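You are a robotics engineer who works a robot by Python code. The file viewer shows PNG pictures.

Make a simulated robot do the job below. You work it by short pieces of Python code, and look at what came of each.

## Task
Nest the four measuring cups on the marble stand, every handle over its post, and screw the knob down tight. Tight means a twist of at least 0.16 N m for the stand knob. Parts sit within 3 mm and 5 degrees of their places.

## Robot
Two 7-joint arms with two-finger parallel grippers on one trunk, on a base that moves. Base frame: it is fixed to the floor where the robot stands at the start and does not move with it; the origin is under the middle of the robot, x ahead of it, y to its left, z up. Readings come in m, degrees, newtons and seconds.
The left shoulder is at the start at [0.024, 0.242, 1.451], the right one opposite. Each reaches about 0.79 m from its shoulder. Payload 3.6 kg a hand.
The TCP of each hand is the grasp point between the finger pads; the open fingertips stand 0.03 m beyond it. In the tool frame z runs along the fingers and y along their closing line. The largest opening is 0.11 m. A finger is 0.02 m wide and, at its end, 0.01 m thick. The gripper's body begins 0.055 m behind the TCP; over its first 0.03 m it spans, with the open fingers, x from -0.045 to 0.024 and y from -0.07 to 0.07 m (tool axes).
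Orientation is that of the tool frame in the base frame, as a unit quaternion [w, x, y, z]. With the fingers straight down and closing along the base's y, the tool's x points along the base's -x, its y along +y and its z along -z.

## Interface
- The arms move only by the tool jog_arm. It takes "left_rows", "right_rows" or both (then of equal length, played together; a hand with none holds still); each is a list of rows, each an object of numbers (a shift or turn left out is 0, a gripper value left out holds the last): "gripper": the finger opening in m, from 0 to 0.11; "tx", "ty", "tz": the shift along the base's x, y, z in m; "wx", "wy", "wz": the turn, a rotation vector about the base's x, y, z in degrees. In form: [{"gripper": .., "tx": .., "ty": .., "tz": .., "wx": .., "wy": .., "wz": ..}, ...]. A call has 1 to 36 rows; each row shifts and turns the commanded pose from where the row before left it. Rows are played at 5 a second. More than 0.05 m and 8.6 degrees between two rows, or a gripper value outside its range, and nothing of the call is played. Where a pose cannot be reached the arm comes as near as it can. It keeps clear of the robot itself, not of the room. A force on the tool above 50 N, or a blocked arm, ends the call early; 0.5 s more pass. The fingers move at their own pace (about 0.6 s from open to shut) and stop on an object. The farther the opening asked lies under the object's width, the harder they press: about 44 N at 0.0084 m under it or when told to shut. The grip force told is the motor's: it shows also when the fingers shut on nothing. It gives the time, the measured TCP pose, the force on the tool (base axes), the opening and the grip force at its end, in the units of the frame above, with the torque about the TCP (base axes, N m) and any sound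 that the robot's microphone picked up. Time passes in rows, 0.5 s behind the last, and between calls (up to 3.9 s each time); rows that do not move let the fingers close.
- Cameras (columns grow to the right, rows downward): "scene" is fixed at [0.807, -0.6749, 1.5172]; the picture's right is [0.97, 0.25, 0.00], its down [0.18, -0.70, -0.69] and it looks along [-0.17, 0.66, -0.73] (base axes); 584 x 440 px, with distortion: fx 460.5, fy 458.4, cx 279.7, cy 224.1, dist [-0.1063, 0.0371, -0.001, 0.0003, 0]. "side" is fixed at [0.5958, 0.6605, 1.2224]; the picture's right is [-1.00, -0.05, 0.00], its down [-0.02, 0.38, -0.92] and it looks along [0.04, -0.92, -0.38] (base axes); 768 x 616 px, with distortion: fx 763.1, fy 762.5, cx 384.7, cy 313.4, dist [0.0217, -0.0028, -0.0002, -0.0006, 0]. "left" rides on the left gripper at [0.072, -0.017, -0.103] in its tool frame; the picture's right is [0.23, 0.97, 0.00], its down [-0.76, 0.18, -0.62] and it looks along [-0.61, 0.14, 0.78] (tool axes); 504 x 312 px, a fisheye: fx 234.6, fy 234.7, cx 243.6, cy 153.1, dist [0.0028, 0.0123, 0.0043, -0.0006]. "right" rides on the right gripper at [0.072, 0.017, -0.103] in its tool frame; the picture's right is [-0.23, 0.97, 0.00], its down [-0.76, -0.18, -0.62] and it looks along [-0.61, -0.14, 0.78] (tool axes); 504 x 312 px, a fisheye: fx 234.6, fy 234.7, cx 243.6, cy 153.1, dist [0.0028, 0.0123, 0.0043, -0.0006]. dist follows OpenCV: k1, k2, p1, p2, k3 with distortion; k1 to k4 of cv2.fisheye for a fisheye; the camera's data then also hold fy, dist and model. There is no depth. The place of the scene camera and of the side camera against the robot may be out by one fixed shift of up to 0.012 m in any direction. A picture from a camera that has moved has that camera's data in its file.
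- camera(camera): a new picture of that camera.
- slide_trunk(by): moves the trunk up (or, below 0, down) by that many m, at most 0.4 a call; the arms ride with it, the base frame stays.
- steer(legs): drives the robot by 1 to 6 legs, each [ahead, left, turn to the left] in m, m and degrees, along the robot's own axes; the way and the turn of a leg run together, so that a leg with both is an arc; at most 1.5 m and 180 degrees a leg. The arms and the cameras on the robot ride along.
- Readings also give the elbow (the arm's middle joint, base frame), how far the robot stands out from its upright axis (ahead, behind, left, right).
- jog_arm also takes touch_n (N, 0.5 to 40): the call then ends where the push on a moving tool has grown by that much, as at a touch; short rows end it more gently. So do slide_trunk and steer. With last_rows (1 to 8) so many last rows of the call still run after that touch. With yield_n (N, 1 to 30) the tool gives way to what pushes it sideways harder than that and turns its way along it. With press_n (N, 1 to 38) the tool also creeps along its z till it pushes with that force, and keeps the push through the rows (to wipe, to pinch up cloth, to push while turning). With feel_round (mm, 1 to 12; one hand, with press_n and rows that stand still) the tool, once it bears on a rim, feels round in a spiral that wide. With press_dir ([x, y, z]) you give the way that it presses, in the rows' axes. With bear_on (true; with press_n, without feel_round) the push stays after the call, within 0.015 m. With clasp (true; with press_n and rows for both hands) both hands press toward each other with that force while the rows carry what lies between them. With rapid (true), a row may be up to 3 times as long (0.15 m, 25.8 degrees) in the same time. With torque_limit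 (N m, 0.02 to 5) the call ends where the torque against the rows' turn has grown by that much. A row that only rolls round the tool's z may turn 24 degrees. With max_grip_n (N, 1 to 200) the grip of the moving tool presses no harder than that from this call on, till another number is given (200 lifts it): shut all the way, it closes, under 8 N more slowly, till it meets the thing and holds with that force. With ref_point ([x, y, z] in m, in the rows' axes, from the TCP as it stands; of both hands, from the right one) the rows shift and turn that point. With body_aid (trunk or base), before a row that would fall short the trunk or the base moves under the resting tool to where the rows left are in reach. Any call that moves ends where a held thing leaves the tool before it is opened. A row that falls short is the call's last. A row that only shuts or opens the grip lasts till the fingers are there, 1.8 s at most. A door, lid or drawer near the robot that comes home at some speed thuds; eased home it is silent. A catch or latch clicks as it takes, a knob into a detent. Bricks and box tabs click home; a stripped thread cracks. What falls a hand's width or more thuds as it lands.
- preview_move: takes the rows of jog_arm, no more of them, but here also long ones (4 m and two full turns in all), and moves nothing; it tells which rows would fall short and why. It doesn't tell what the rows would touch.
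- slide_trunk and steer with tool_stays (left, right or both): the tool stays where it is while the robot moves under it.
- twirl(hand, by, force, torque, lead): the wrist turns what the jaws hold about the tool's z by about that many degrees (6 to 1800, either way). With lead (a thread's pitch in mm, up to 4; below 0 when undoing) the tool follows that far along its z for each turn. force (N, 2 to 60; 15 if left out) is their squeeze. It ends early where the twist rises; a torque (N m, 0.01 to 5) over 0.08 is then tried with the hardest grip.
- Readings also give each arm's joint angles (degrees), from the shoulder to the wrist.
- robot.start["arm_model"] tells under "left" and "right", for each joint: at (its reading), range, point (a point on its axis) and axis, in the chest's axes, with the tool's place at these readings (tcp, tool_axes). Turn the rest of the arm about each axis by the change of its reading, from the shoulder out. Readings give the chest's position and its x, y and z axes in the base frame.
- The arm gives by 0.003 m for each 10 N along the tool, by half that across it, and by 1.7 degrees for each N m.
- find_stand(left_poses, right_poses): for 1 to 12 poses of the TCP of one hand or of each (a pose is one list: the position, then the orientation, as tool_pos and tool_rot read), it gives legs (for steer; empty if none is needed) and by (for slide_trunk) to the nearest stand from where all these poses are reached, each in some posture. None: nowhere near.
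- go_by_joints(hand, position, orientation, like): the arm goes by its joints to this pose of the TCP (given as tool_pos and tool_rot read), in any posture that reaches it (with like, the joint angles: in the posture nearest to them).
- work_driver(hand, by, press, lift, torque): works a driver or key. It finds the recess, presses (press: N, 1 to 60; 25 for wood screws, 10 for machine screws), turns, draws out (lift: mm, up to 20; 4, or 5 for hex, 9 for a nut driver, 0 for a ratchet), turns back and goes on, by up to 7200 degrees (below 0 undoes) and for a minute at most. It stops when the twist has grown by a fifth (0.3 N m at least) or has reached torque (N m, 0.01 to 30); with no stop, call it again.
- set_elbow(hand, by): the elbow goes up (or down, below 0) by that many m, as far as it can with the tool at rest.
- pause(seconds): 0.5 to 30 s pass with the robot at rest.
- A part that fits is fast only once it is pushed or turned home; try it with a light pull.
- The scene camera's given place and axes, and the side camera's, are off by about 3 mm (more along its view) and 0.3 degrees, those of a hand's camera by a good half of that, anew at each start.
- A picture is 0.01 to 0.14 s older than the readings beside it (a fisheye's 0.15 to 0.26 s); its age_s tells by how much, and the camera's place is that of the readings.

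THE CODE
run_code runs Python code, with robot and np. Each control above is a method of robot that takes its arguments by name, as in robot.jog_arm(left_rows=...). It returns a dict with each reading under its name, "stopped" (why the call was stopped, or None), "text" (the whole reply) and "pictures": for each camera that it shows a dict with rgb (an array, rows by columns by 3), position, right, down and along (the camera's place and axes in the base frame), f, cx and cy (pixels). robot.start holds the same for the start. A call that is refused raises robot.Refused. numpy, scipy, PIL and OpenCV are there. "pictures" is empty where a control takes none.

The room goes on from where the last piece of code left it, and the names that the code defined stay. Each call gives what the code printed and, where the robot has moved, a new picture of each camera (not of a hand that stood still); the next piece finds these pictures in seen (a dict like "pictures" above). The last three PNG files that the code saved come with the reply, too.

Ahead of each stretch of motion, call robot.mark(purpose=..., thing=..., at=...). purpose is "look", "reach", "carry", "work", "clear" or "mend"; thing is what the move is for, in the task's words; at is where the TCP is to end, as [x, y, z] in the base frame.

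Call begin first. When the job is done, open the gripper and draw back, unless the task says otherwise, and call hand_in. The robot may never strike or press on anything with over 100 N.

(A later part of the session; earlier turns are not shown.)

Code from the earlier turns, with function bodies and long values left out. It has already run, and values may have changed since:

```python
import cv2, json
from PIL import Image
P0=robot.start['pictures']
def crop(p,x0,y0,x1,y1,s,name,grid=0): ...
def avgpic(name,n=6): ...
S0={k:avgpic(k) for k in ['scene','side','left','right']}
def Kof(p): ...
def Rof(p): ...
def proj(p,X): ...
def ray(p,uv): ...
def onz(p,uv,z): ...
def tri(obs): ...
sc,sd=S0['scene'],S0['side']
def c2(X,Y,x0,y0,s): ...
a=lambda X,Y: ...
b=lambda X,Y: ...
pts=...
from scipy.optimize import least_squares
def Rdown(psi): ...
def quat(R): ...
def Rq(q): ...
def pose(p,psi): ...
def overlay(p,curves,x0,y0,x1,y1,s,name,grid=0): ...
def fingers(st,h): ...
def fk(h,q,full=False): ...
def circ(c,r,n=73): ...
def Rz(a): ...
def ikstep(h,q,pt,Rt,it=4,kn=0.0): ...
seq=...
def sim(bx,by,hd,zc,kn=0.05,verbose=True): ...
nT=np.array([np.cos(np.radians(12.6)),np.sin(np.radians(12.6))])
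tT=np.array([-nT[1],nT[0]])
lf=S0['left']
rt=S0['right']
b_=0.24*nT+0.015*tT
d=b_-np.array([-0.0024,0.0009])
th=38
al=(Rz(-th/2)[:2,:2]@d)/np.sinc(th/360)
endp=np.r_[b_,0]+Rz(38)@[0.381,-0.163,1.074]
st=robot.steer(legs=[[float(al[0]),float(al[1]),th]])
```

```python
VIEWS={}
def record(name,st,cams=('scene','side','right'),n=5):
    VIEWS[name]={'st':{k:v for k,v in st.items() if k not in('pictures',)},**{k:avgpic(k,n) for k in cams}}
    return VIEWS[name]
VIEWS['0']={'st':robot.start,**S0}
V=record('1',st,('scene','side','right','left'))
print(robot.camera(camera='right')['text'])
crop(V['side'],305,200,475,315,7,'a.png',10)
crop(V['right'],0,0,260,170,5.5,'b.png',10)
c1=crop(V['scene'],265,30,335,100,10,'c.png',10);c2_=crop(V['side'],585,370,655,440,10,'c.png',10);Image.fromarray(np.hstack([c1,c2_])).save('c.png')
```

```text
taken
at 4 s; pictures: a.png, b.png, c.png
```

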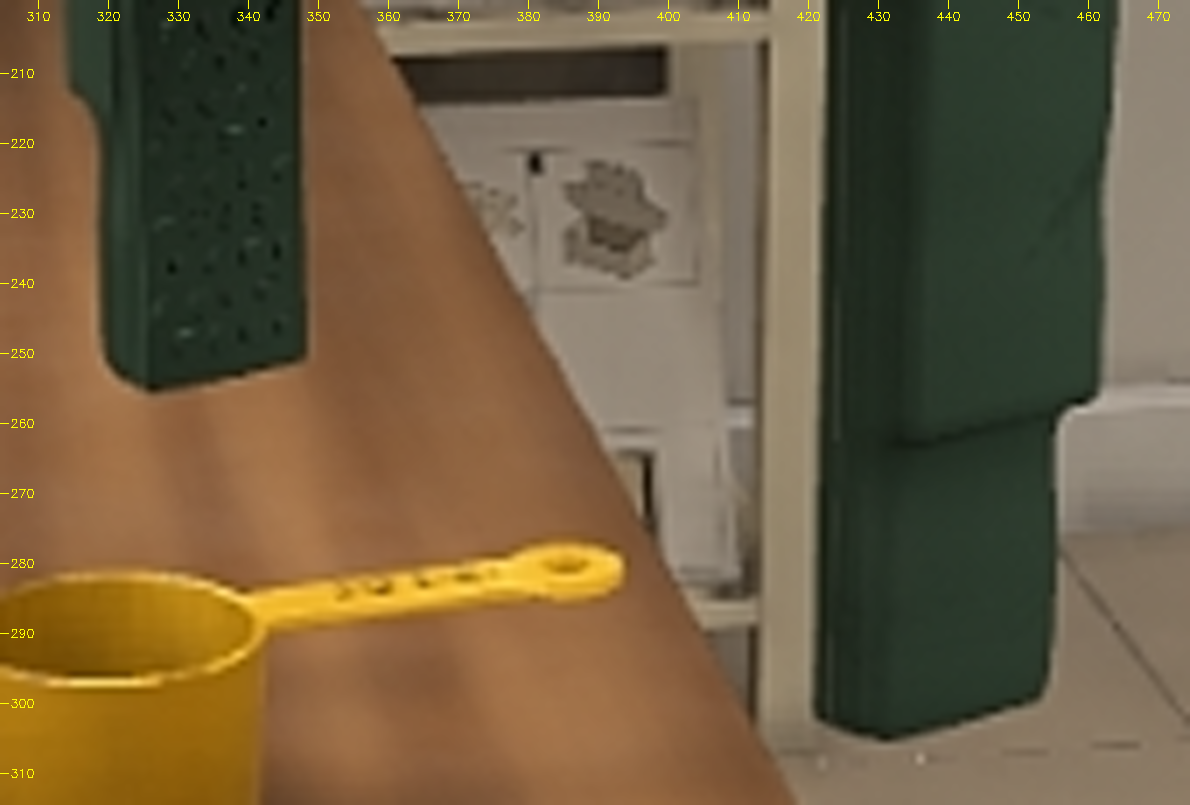

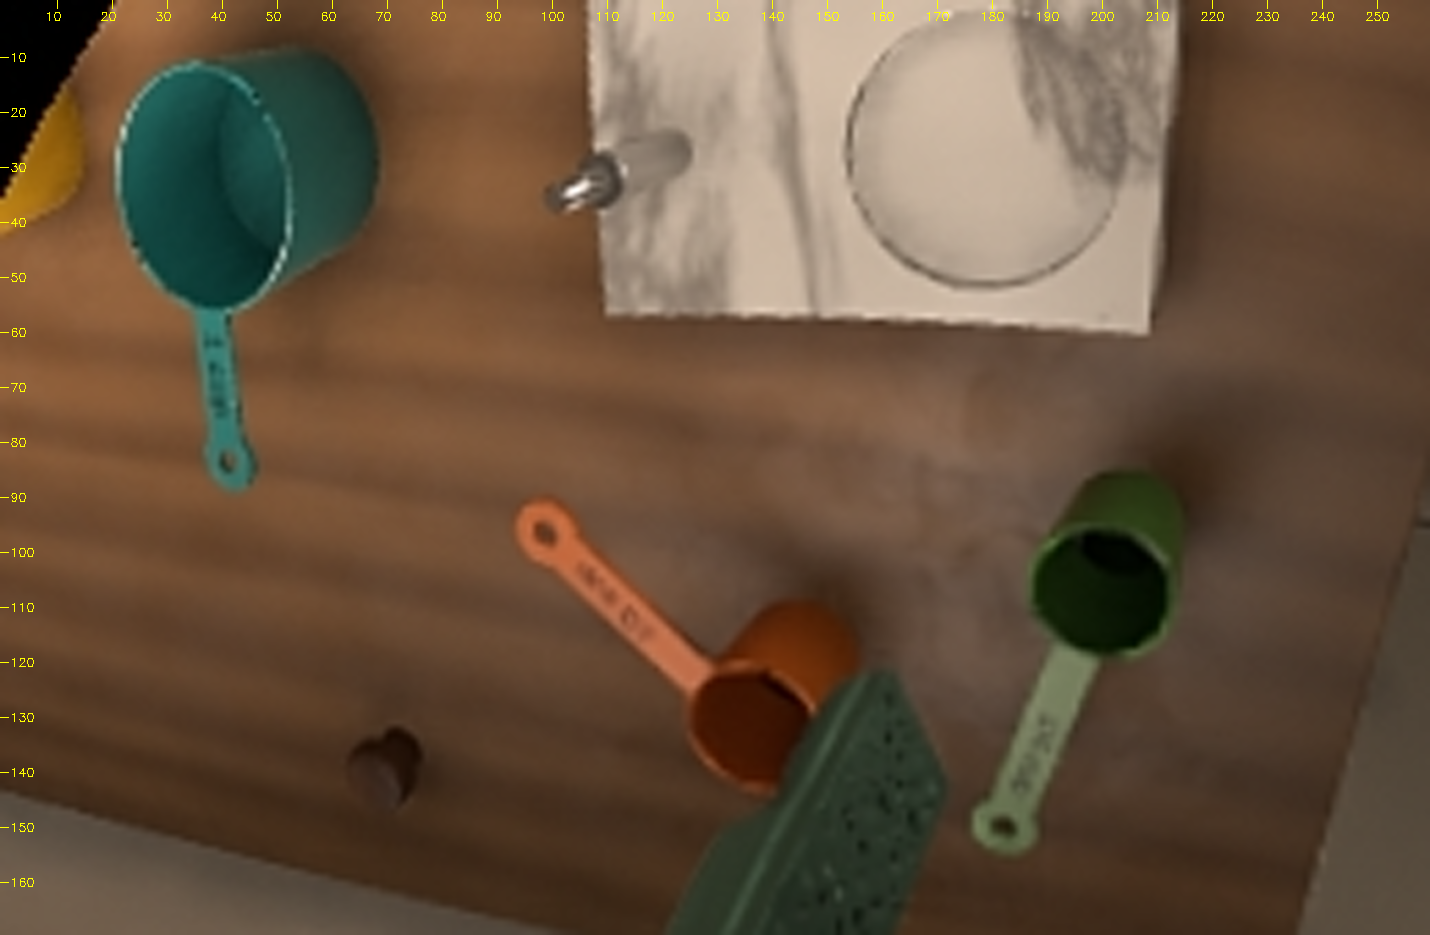

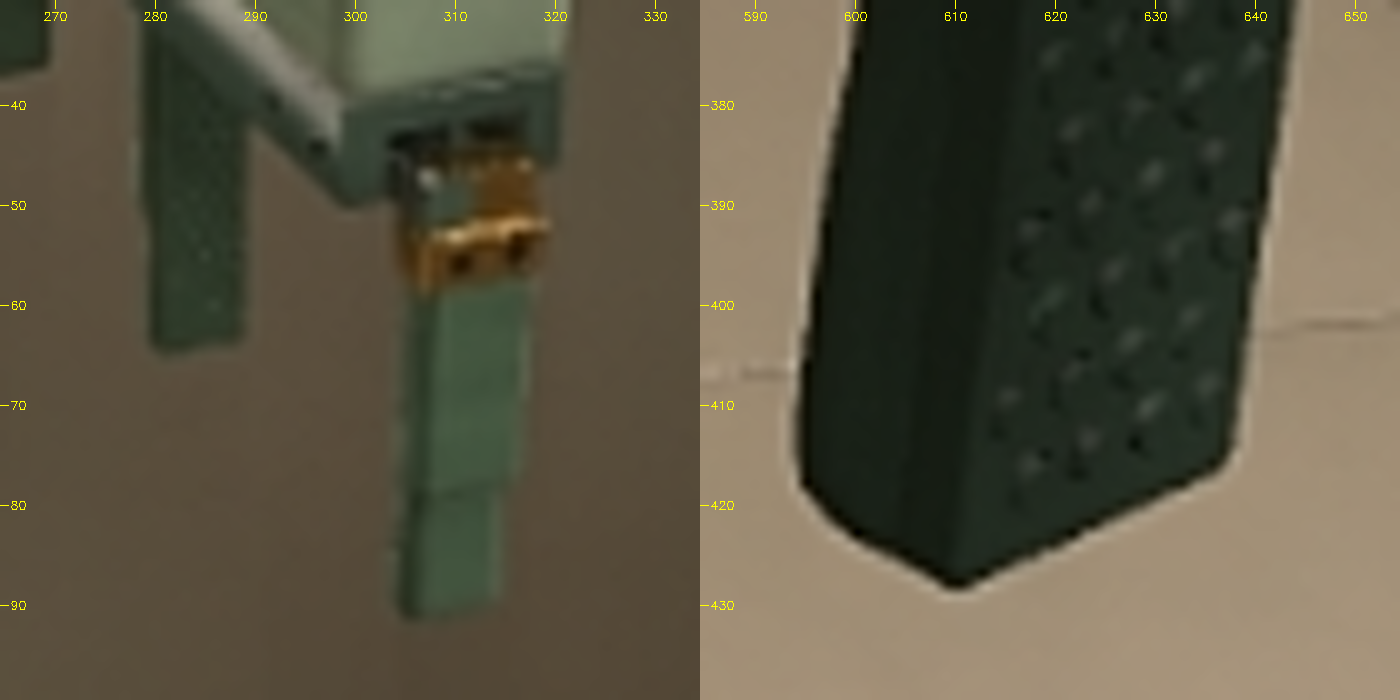

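```python
def RV(v): return cv2.Rodrigues(np.array(v,float))[0]
def orth(R):
    u,s,vt=np.linalg.svd(R);return u@vt
for k,V in VIEWS.items():
    for h in('right','left'):
        Rt=Rq(V['st'][h+'_tool_rot']);print(k,h,Rt.T@(V[h]['position']-V['st'][h+'_tool_pos']),(Rof(V[h])@Rt).ravel())
PAR={};PRI={}
def addp(n,v,sig=None,mu=None):
    PAR[n]=np.atleast_1d(np.array(v,float))
    if sig is not None: PRI[n]=(PAR[n].copy() if mu is None else np.array(mu,float),np.broadcast_to(np.array(sig,float),PAR[n].shape).copy())
D=np.pi/180
addp('shift',[0,0,0],0.008)
for c in('scene','side'): addp(c,np.zeros(6),[.004]*3+[.35*D]*3)
for c in('left','right'): addp(c,np.zeros(6),[.0025]*3+[.2*D]*3)
addp('pad',[0.0095,0.03],[.001,.0005])
def toolp(v,h='right',P=PAR):
    s=VIEWS[v]['st'];p=np.array(s[h+'_tool_pos']);R=Rq(s[h+'_tool_rot']);d=P.get('n'+v+h)
    if d is not None: p=p+d[:3];R=RV(d[3:])@R
    return p,R
MOUNT={}
for h in('right','left'):
    MOUNT[h]=(np.mean([Rq(V['st'][h+'_tool_rot']).T@(V[h]['position']-V['st'][h+'_tool_pos']) for V in VIEWS.values()],0),orth(np.mean([Rof(V[h])@Rq(V['st'][h+'_tool_rot']) for V in VIEWS.values()],0)))
def cam(v,c,P=PAR):
    p=dict(VIEWS[v][c]);d=P[c]
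    if c in('scene','side'):
        pos=p['position']+P['shift']+d[:3];R=Rof(p)@RV(d[3:]).T
    else:
        tp,tR=toolp(v,c,P);pos=tp+tR@(MOUNT[c][0]+d[:3]);R=MOUNT[c][1]@RV(d[3:]).T@tR.T
    p['position']=pos;p['right'],p['down'],p['along']=R;return p
for v in '01':
    for h in('left','right'): addp('n'+v+h,np.zeros(6),[.0004]*3+[.1*D]*3)
def fing(v,h,sx,sy):
    def f(P):
        p,R=toolp(v,h,P);return p+R@[sx*P['pad'][0],sy*VIEWS[v]['st'][h+'_opening']/2,P['pad'][1]]
    return f
PO=[]
def po(v,c,f,uv,s=0.4): PO.append((v,c,(lambda P,f=f:P[f]) if isinstance(f,str) else f,np.array(uv,float),s,f if isinstance(f,str) else 'fn'))
for k,(u,w) in pts.items():
    if k.endswith('_c') or k=='knob': continue
    addp(k,tri([(sc,np.array(u)),(sd,np.array(w))])[0]);po('0','scene',k,u);po('0','side',k,w)
r1=lambda X,Y:c2(X,Y,0,0,5.5)
for k,uv in {'B':r1(1149,335),'C':r1(606,315),'teal_h':r1(229,461),'or_h':r1(545,532),'gr_h':r1(1003,825),'post':r1(560,198),'shoulder':r1(599,180)}.items(): po('1','right',k,uv)
po('0','left','A',(219.1,137.3));po('0','left','yel_h',(23.7,135.3));po('0','left','tableAB',c2(1383,82,0,80,5),.8)
r0=lambda X,Y:c2(X,Y,150,50,5)
po('0','right','D',r0(832,535));po('0','right','tableAB',r0(1362,112),.8)
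s0=lambda X,Y:c2(X,Y,600,90,6)
po('0','side',fing('0','right',-1,-1),s0(84,438),.7);po('0','side',fing('0','right',1,-1),s0(188,438),.7)
po('0','side',fing('0','left',-1,-1),s0(403,878),.7);po('0','side',fing('0','left',1,-1),s0(551,879),.7)
s1=lambda X,Y:c2(X,Y,305,200,7)
po('1','side',fing('1','right',-1,-1),s1(148,394));po('1','side',fing('1','right',1,-1),s1(307,359));po('1','side',fing('1','right',-1,1),s1(814,717))
po('1','side',fing('1','left',1,-1),c2(534,465,585,370,10));po('1','side',fing('1','left',-1,-1),c2(258,592,585,370,10))
e0=lambda X,Y:c2(X,Y,40,0,6)
po('0','scene',fing('0','left',1,1),e0(870,401),.7);po('0','scene',fing('0','left',-1,1),e0(918,405),.7)
po('0','scene',fing('0','right',1,1),e0(448,812),.7);po('0','scene',fing('0','right',-1,1),e0(505,820),.7)
po('1','scene',fing('1','right',1,1),c2(160,355,265,30,10),.6);po('1','scene',fing('1','right',-1,1),c2(244,343,265,30,10))
for sx,sy,uv in[(1,-1,(162,120.7)),(-1,-1,(172.3,142.8)),(1,1,(324.2,87.3)),(-1,1,(324.9,112.6))]: po('0','right',fing('0','right',sx,sy),uv)
EO=[]
def solve(free=None,PO=PO,EO=EO,verbose=False):
    free=list(PAR) if free is None else free
    sz=[len(PAR[k]) for k in free];ix=np.cumsum([0]+sz)
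    def unp(x):
        P=dict(PAR);P.update({k:x[ix[i]:ix[i+1]] for i,k in enumerate(free)});return P
    def res(x):
        P=unp(x);r=[];C={}
        def gc(v,c):
            if(v,c)not in C:C[v,c]=cam(v,c,P)
            return C[v,c]
        for v,c,f,uv,s,_ in PO: r.append((proj(gc(v,c),f(P))[0]-uv)/s)
        for v,c,f,idx,uv,nrm,s,_ in EO: r.append(((proj(gc(v,c),f(P,gc(v,c))[idx])-uv)*nrm).sum(1)/s)
        for k in free:
            if k in PRI: r.append((P[k]-PRI[k][0])/PRI[k][1])
        return np.concatenate(r)
    x0=np.concatenate([PAR[k] for k in free])
    o=least_squares(res,x0,x_scale=1e-3,loss='soft_l1',f_scale=1.5,max_nfev=30)
    PAR.update({k:v.copy() for k,v in unp(o.x).items()})
    sg=np.sqrt(np.diag(np.linalg.pinv(o.jac.T@o.jac)))
    return {k:sg[ix[i]:ix[i+1]] for i,k in enumerate(free)},o.cost
SG,cost=solve();print(cost)
for k in PAR: print(k,PAR[k],SG[k][:3])
print([(v,c,n,np.round(proj(cam(v,c),f(PAR))[0]-uv,1).tolist()) for v,c,f,uv,s,n in PO if abs(proj(cam(v,c),f(PAR))[0]-uv).max()>.5])
```

```text
0 right [ 0.0757  0.0158 -0.1031] [-0.2278  0.9738 -0.0013 -0.7621 -0.1792 -0.6222 -0.6061 -0.1407  0.7829]
0 left [ 0.0708 -0.0148 -0.1035] [ 0.2275  0.9737 -0.0007 -0.7634  0.1779 -0.6209 -0.6046  0.1417  0.7839]
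1 right [ 0.0732  0.0178 -0.1024] [-0.2279  0.9737 -0.001  -0.7621 -0.179  -0.6222 -0.606  -0.1411  0.7828]
1 left [ 0.0738 -0.0165 -0.103 ] [ 0.2262  0.9741 -0.0003 -0.7618  0.1767 -0.6232 -0.607   0.1411  0.782 ]
19.2114630030136
shift [ 0.0102 -0.0005 -0.0036] [0.0031 0.0029 0.0031]
scene [ 0.0006  0.0008  0.0004  0.0018  0.0004 -0.0009] [0.0031 0.0031 0.0031]
side [ 0.0014 -0.001  -0.0013  0.0011  0.0021 -0.002 ] [0.0031 0.003  0.003 ]
left [-0.0012 -0.0017 -0.0018  0.0022 -0.0017 -0.0014] [0.0016 0.0017 0.0019]
right [-0.0007  0.0009 -0.0022  0.0007 -0.0007 -0.001 ] [0.0004 0.0004 0.0007]
pad [0.0096 0.0301] [0.0001 0.0005]
n0left [ 0.0004  0.     -0.0002 -0.     -0.0005  0.0007] [0.0004 0.0004 0.0004]
n0right [-0.0003  0.0001  0.0001  0.0004 -0.0006 -0.0001] [0.0004 0.0004 0.0004]
n1left [-0.0001 -0.0003  0.0007 -0.0005 -0.0002 -0.0003] [0.0004 0.0004 0.0006]
n1right [ 0.      0.0001 -0.0005 -0.0015 -0.      0.0007] [0.0004 0.0004 0.0005]
A [0.5815 0.1023 0.8116] [0.0006 0.001  0.001 ]
B [0.6796 0.1348 0.812 ] [0.0007 0.0009 0.001 ]
C [ 0.7335 -0.0336  0.8118] [0.0008 0.0011 0.0011]
D [ 0.6346 -0.0659  0.8117] [0.0007 0.001  0.001 ]
post [ 0.6763 -0.0227  0.8783] [0.0007 0.001  0.001 ]
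shoulder [ 0.6764 -0.024   0.8539] [0.0007 0.001  0.001 ]
teal_h [ 0.8177 -0.1707  0.8407] [0.001  0.0013 0.0012]
yel_h [ 0.6525 -0.3719  0.8411] [0.0009 0.0014 0.0013]
or_h [ 0.7999 -0.03    0.8413] [0.0009 0.0011 0.0011]
gr_h [0.8489 0.1487 0.8405] [0.001  0.001  0.0012]
tableAB [0.4833 0.1886 0.7869] [0.0007 0.0009 0.0011]
[('0', 'left', 'tableAB', [0.6, -0.5]), ('0', 'right', 'tableAB', [0.2, -0.8]), ('0', 'side', 'fn', [-0.6, -0.2]), ('0', 'side', 'fn', [-0.7, -0.1]), ('0', 'side', 'fn', [0.6, -0.5]), ('1', 'side', 'fn', [0.6, -0.1]), ('1', 'scene', 'fn', [0.1, -0.6]), ('0', 'right', 'fn', [-0.6, -0.2])]
at 4 s; pictures: none, as the robot has not moved
```

```python
print(P0['right']['position'],S0['right']['position'],seen['right']['position'],VIEWS['1']['right']['position'])
def fkb(s,h='right'):
    p,R=fk(h,s[h+'_joint angles']);A=orth(np.array(s['chest axes']).T);return A@p+s['chest position'],A@R
for k,V in VIEWS.items():
    for h,sg in(('right',1),('left',-1)):
        Rt=Rq(V['st'][h+'_tool_rot']);print(k,h,np.array(V['st'][h+'_tool_pos']),fkb(V['st'],h)[0],V[h]['position']-Rt@[.072,sg*.017,-.103])
robot.mark(purpose='reach',thing='1 cup measuring cup',at=[0.632,0.173,1.075])
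st=robot.slide_trunk(by=-0.24,tool_stays='right');print(st['text'])
```

```text
[ 0.3033 -0.1465  1.1773] [ 0.3033 -0.1465  1.1773] [0.563  0.1417 1.1775] [0.563  0.1417 1.1775]
0 right [ 0.379  -0.1625  1.0742] [ 0.3779 -0.162   1.0744] [ 0.3753 -0.1637  1.0743]
0 left [0.3959 0.1088 1.0695] [0.3964 0.1105 1.0698] [0.3971 0.111  1.07  ]
1 right [0.6315 0.1731 1.0751] [0.6325 0.1738 1.0761] [0.63   0.173  1.0745]
1 left [0.4791 0.3995 1.0702] [0.4779 0.3994 1.0711] [0.4774 0.3988 1.0702]
clock: 8.4
left_tool_pos: [0.4775, 0.4006, 0.8248]
left_tool_rot: [-0.008, -0.328, 0.945, -0.001]
left_ft_force: [-0.9, -0.9, 0.4]
left_wrist_torque: [0.03, -0.03, 0.0]
left_opening: 0.1102
left_finger_force: 0.0
left_joint angles: [16.4, -7.7, -18.3, 106.0, 69.8, -164.2, 91.7]
left_elbow: [0.2278, 0.309, 0.9077]
right_tool_pos: [0.6322, 0.1743, 1.0744]
right_tool_rot: [0.0, -0.328, 0.945, 0.0]
right_ft_force: [0.2, -0.1, 0.3]
right_wrist_torque: [-0.02, 0.0, 0.01]
right_opening: 0.1101
right_finger_force: 0.1
right_joint angles: [101.4, 44.8, -82.9, 125.5, -122.0, 118.8, -138.8]
right_elbow: [0.7504, -0.0881, 1.231]
trunk travel left (down, up): [-0.324, 0.439]
robot x, y, heading: [0.233, 0.0651, 38.1]
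stands out: [0.445, 0.326, 0.302, 0.506]
chest position: [0.2711, 0.0952, 1.2115]
chest axes: [[0.7791, 0.614, -0.1266], [-0.619, 0.7854, 0.0001], [0.0995, 0.0783, 0.992]]
at 8 s; pictures: scene, left, side
```

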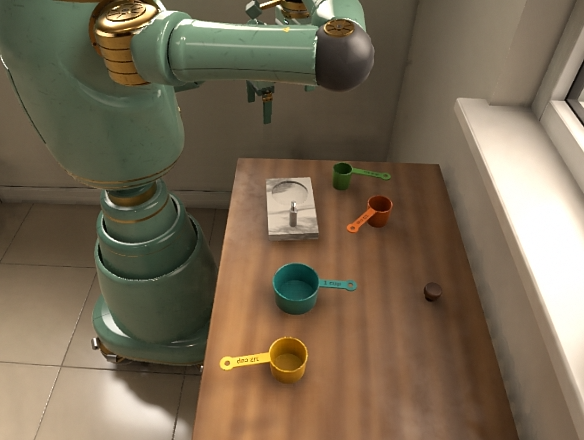

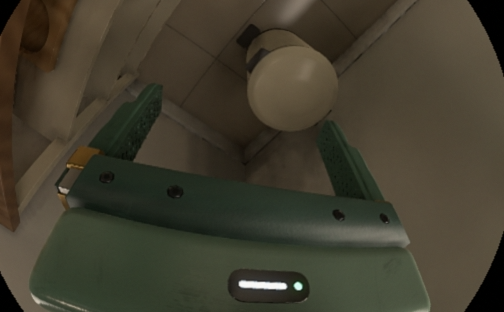

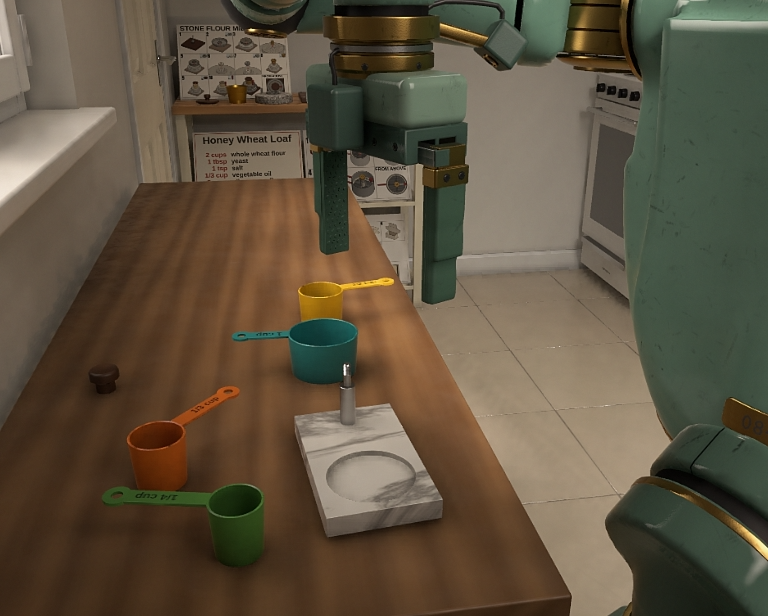

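```python
V=record('2',st)
def fuse(v,h='right'):
    V=VIEWS[v];s=V['st'];Rt=Rq(s[h+'_tool_rot'])
    pc=V[h]['position']-Rt@MOUNT[h][0];pf,Rf=fkb(s,h)
    V['T'+h]=((np.array(s[h+'_tool_pos'])*1.0+pc*0.7+pf*0.6)/2.3,orth(Rt+Rof(V[h]).T@MOUNT[h][1]))
    addp('n'+v+h,np.zeros(6),[.0007,.0007,.0004]+[.08*D]*3)
def toolp(v,h='right',P=PAR):
    p,R=VIEWS[v]['T'+h];d=P['n'+v+h];return p+d[:3],RV(d[3:])@R
for v in'01':
    for h in('left','right'):fuse(v,h)
print(Rq(st['right_tool_rot']).T@(V['right']['position']-st['right_tool_pos']))
# cup model: origin at the hole centre on the handle top; x from bowl to hole
CUPS=['teal','yel','or','gr']
addp('dims',[0.0985,0.0045,0.0115,0.007,0.003,0.0],[.002,.001,.002,.002,.001,.001]) # L, r_hole, r_eye, half width, thickness, rim above the handle
addp('zh',[0.841])
for k,ps,r in zip(CUPS,[10.2,-156,-118.3,-0.8],[.042,.030,.025,.022]):
    addp(k,[*PAR[k+'_h'][:2],ps*D]);addp('r_'+k,[r]);addp('dz_'+k,[0],.0007)
def startpose(k): return lambda P:(np.r_[P[k][:2],P['zh'][0]+P['dz_'+k][0]],Rz(P[k][2]/D))
def cupcurves(k,posef):
    def mk(kind):
        def f(P,c):
            o,R=posef(P);L,rh,re,hw,th,dr=P['dims'];r=P['r_'+k][0]
            if kind=='rim':
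                t=np.linspace(.45,2*np.pi-.45,48);n=np.c_[np.cos(t),np.sin(t),0*t];X=n*r+[-L,0,dr]
            elif kind=='eye':
                t=np.linspace(-2.2,2.2,20);n=np.c_[np.cos(t),np.sin(t),0*t];X=n*re
            elif kind=='hole':
                t=np.linspace(0,2*np.pi,17);n=-np.c_[np.cos(t),np.sin(t),0*t];X=-n*rh
            else:
                s=1 if kind=='e+' else -1
                t=np.linspace(-L+r+.006,-.015,16);n=np.c_[0*t,s+0*t,0*t];X=np.c_[t,s*hw+0*t,0*t]
            cl=R.T@(c['position']-o);facing=((cl-X)*n).sum(1)>0
            f.facing=facing
            if kind!='rim': X=X-np.outer(facing,[0,0,th])
            return X@R.T+o
        f.kind=kind;return f
    return [mk(x) for x in('rim','eye','hole','e+','e-')]
from scipy.ndimage import map_coordinates
def edges(v,c,f,w=2.0,s=0.5,thr=6,mask=None,tag=''):
    p=cam(v,c);X=f(PAR,p);uv=proj(p,X);tg=np.gradient(uv,axis=0);tg/=np.linalg.norm(tg,axis=1)[:,None]+1e-9;nr=np.c_[-tg[:,1],tg[:,0]]
    ts=np.arange(-w-.5,w+.51,.125);im=p['rgb'].astype(float);H,W=im.shape[:2]
    Q=uv[:,None]+nr[:,None]*ts[None,:,None]
    pr=np.stack([map_coordinates(im[...,i],[Q[...,1],Q[...,0]],order=3,mode='nearest') for i in range(3)],-1)
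    g=np.linalg.norm(pr[:,8:]-pr[:,:-8],axis=2);tt=ts[4:-4];j=g.argmax(1)
    ok=(g.max(1)>thr)&(j>0)&(j<len(tt)-1)&(uv[:,0]>3)&(uv[:,0]<W-4)&(uv[:,1]>3)&(uv[:,1]<H-4)
    if getattr(f,'kind','')=='rim': ok&=~f.facing
    if mask is not None: ok&=mask(uv,X)
    idx=np.where(ok)[0]
    return (v,c,f,idx,(uv+nr*tt[j][:,None])[idx],nr[idx],s,tag)
# stand: origin post axis on slab top; x from recess to post
addp('stand',[0.6764,-0.024,0.8118,-72.3*D]);addp('sdim',[0.027,0.150,0.0518,0.0985,0.040,0.004]);addp('pdim',[0.0075,0.042,0.0037,0.0665])
def standpose(P): return P['stand'][:3],Rz(P['stand'][3]/D)
def standcurves():
    def mk(kind):
        def f(P,c):
            o,R=standpose(P);a,b,w,L,rr,dp=P['sdim'];r1,h1,r2,h2=P['pdim'];t=np.linspace(.06,.94,14)
            cl=R.T@(c['position']-o);u=np.array([-cl[1],cl[0],0]);u/=np.linalg.norm(u)
            if kind=='s+':X=np.c_[-b+(a+b)*t,w+0*t,0*t]
            elif kind=='s-':X=np.c_[-b+(a+b)*t,-w+0*t,0*t]
            elif kind=='a':X=np.c_[a+0*t,w*(2*t-1),0*t]
            elif kind=='b':X=np.c_[-b+0*t,w*(2*t-1),0*t]
            elif kind=='rec':X=circ([-L,0,0],rr,41)
            elif kind[:2]=='p1':X=np.outer(np.linspace(.2,.8,8),[0,0,h1])+u*r1*(1 if kind[2]=='+' else -1)
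            elif kind[:2]=='p2':X=np.outer(h1+np.linspace(.25,.85,6)*(h2-h1),[0,0,1])+u*r2*(1 if kind[2]=='+' else -1)
            elif kind=='c0':X=circ([0,0,0],r1,25)
            elif kind=='c1':X=circ([0,0,h1],r1,25)
            elif kind=='c2':X=circ([0,0,h2],r2,25)
            return X@R.T+o
        f.kind=kind;return f
    return {x:mk(x) for x in('s+','s-','a','b','rec','p1+','p1-','p2+','p2-','c0','c1','c2')}
SC=standcurves();CC={k:cupcurves(k,startpose(k)) for k in CUPS}
def allc(p): return [f(PAR,p) for k in CUPS for f in CC[k]]+[f(PAR,p) for f in SC.values()]
SG,cost=solve()
p=cam('0','side');overlay(p,allc(p),90,270,450,545,4,'a.png')
p=cam('0','scene');overlay(p,allc(p),210,155,400,390,5,'b.png')
p=cam('1','right');overlay(p,allc(p),0,0,260,170,5,'c.png')
```

```text
[ 0.0736  0.0187 -0.1053]
at 8 s; pictures: a.png, b.png, c.png
```

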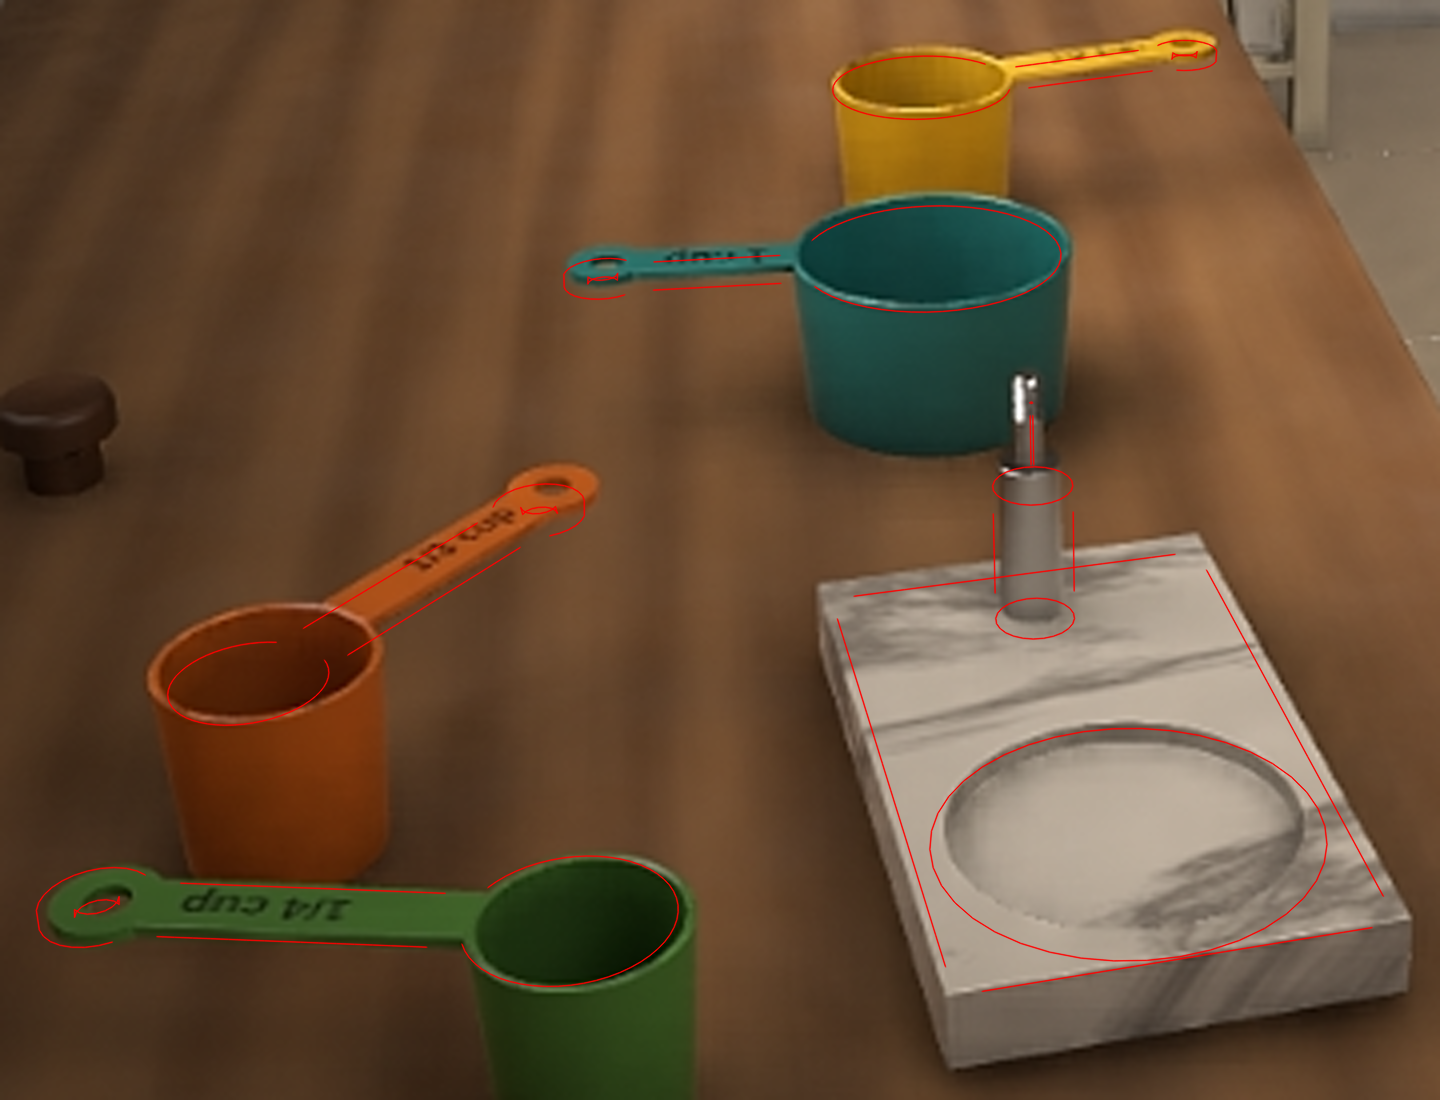

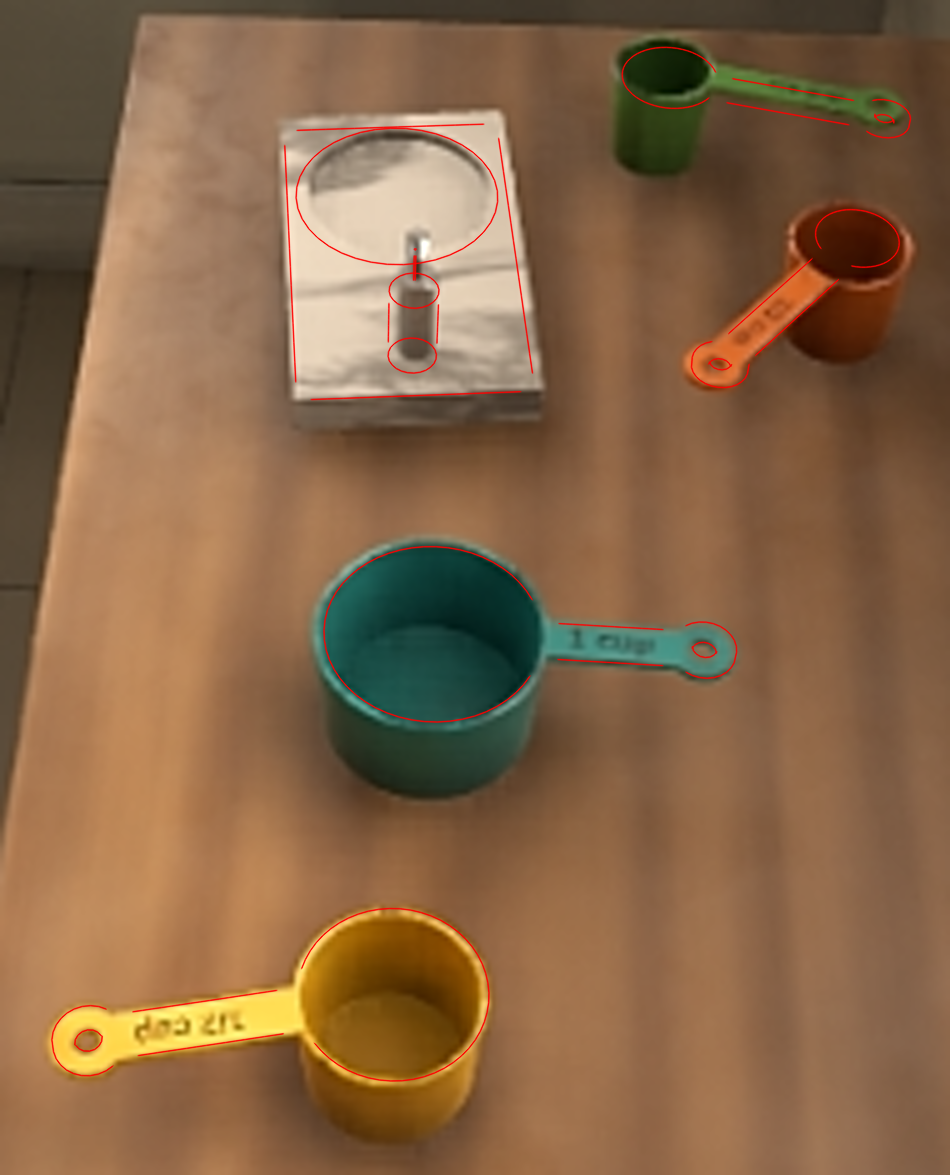

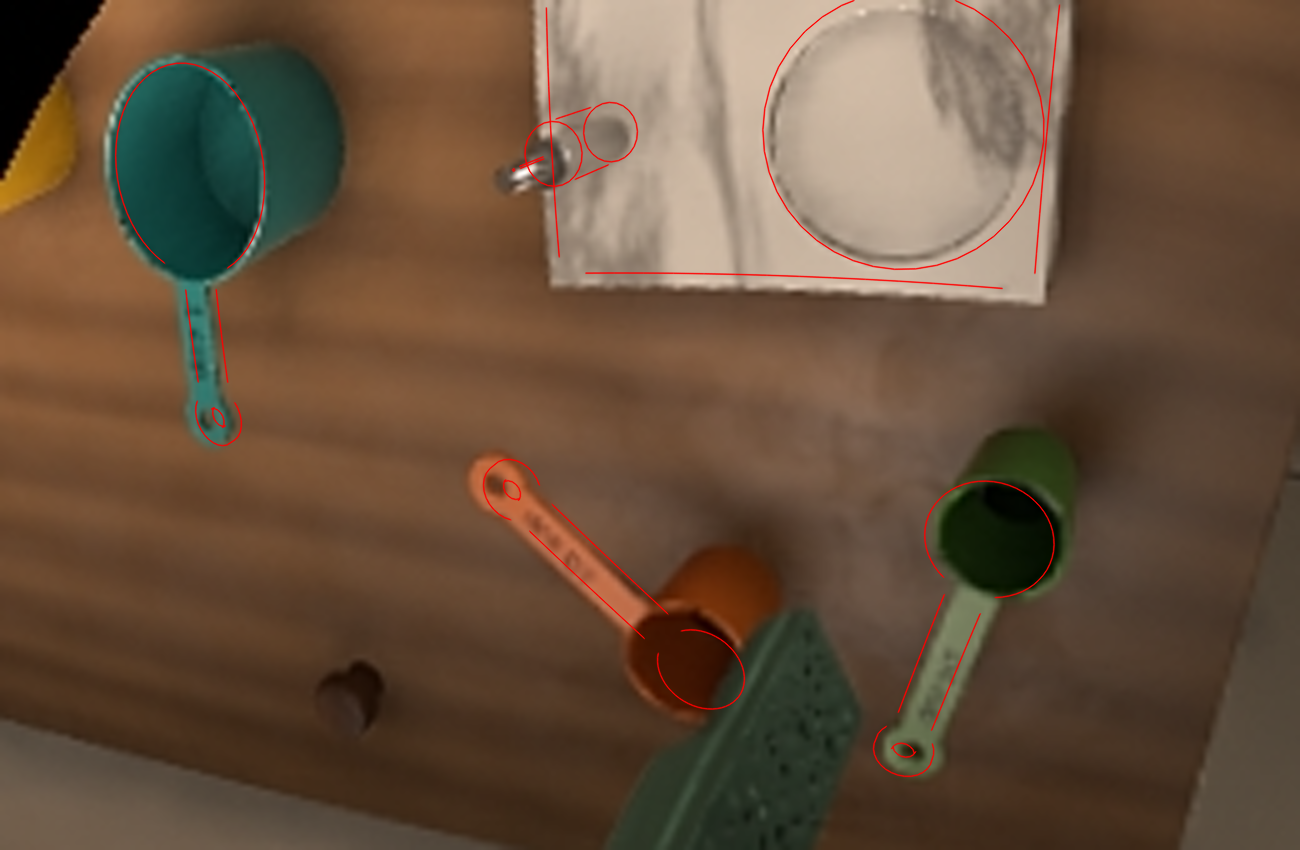

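```python
def fuse(v,h='right'):
    V=VIEWS[v];s=V['st'];Rt=Rq(s[h+'_tool_rot'])
    pc=V[h]['position']-Rt@MOUNT[h][0];pf,Rf=fkb(s,h)
    V['T'+h]=((np.array(s[h+'_tool_pos'])*1.0+pc*0.3+pf*0.5)/1.8,orth(Rt+Rof(V[h]).T@MOUNT[h][1]))
    addp('n'+v+h,np.zeros(6),[.0007,.0007,.0005]+[.08*D]*3)
MOUNT['right']=(np.array([0.0742,0.0174,-0.1036]),MOUNT['right'][1])
for v in'01':
    for h in('left','right'):fuse(v,h)
addp('zh',[0.8425],.005)
for k,ps,r in zip(CUPS,[10.2,-156,-118.3,-0.8],[.042,.030,.025,.022]):
    addp(k,[*PAR[k+'_h'][:2],ps*D],[.01,.01,.1]);addp('r_'+k,[r],.005)
addp('stand',[0.6764,-0.024,0.8118,-72.3*D],[.01,.01,.01,.1]);addp('sdim',[0.027,0.150,0.0518,0.0985,0.040,0.004],.003);addp('pdim',[0.0075,0.042,0.0037,0.0665],.002)
def sp(loc): return lambda P:standpose(P)[0]+standpose(P)[1]@np.array(loc(P))
rep={'post':sp(lambda P:[0,0,P['pdim'][3]]),'shoulder':sp(lambda P:[0,0,P['pdim'][1]])}
for k in CUPS: rep[k+'_h']=(lambda P,k=k:startpose(k)(P)[0]-[0,0,P['dims'][4]/2])
for i,o in enumerate(PO):
    if o[5] in rep: PO[i]=(o[0],o[1],rep[o[5]],*o[3:])
for k in rep: PAR.pop(k)
import time;t0=time.time()
for it in range(2):
    EO.clear()
    for v,c in[('0','side'),('0','scene'),('1','right')]:
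        for k in CUPS:
            if c=='right' and k=='yel':continue
            for f in CC[k]:
                if f.kind=='hole' and c!='side':continue
                if f.kind=='rim' and c=='right' and k=='or':continue
                EO.append(edges(v,c,f,w=1.5 if it==0 else 1.0,s=0.7,tag=k+f.kind))
        for n in('s+','s-','a','b','rec','p1+','p1-'): EO.append(edges(v,c,SC[n],w=1.5 if it==0 else 1.,s=0.7,tag=n))
    SG,cost=solve();print(cost,time.time()-t0)
for k in PAR: print(k,PAR[k],SG[k][:3])
p=cam('0','side');overlay(p,allc(p),90,270,450,545,4,'a.png')
p=cam('0','scene');overlay(p,allc(p),210,155,400,390,5,'b.png')
p=cam('1','right');overlay(p,allc(p),0,0,260,170,5,'c.png')
```

```text
167.45312349843664 7.362784385681152
97.53769445699133 11.453863382339478
shift [ 0.0099 -0.001  -0.0039] [0.003  0.0028 0.003 ]
scene [ 0.0002  0.0006 -0.0006  0.0038  0.0003 -0.0014] [0.0031 0.0031 0.0029]
side [ 0.0018 -0.0008 -0.0004  0.0022  0.0023 -0.0022] [0.0031 0.003  0.0029]
left [-0.0012 -0.0018 -0.0018  0.0018 -0.0017 -0.0008] [0.0015 0.0017 0.0018]
right [-0.0003  0.0004 -0.0017  0.0006 -0.0002 -0.0007] [0.0004 0.0004 0.0006]
pad [0.0096 0.0301] [0.0001 0.0005]
n0left [ 0.0004  0.     -0.0002  0.     -0.0002  0.0003] [0.0005 0.0006 0.0004]
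n0right [-0.0002  0.0005  0.      0.0004 -0.0007 -0.    ] [0.0006 0.0007 0.0004]
n1left [ 0.0001 -0.0007  0.0006 -0.0002 -0.0001 -0.0001] [0.0005 0.0008 0.0005]
n1right [-0.0004  0.0001 -0.0003 -0.0011  0.0003  0.0004] [0.0005 0.0006 0.0004]
A [0.5814 0.1028 0.812 ] [0.0006 0.0009 0.001 ]
B [0.6794 0.1352 0.8123] [0.0007 0.0009 0.001 ]
C [ 0.7333 -0.0333  0.8119] [0.0008 0.001  0.001 ]
D [ 0.6344 -0.0655  0.8118] [0.0007 0.001  0.001 ]
tableAB [0.4833 0.1891 0.7874] [0.0006 0.0009 0.001 ]
dims [0.098  0.0045 0.0113 0.0077 0.0006 0.0007] [0.0003 0.0002 0.0001]
zh [0.8411] [0.001]
teal [ 0.817  -0.1704  0.1655] [0.001  0.0011 0.0048]
r_teal [0.0397] [0.0003]
dz_teal [-0.0001] [0.0004]
yel [ 0.6521 -0.3714 -2.7212] [0.0009 0.0013 0.0049]
r_yel [0.0284] [0.0004]
dz_yel [-0.0001] [0.0005]
or [ 0.7998 -0.0299 -2.073 ] [0.0009 0.0009 0.0037]
r_or [0.0236] [0.0003]
dz_or [-0.] [0.0004]
gr [ 0.8484  0.1493 -0.0159] [0.001  0.0008 0.0032]
r_gr [0.0204] [0.0003]
dz_gr [0.0002] [0.0004]
stand [ 0.6759 -0.0232  0.8122 -1.263 ] [0.0007 0.0008 0.0008]
sdim [0.0269 0.1496 0.0518 0.0978 0.0413 0.004 ] [0.0005 0.0006 0.0002]
pdim [0.0077 0.042  0.0037 0.0659] [0.0002 0.0005 0.002 ]
at 8 s; pictures: a.png, b.png, c.png
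```

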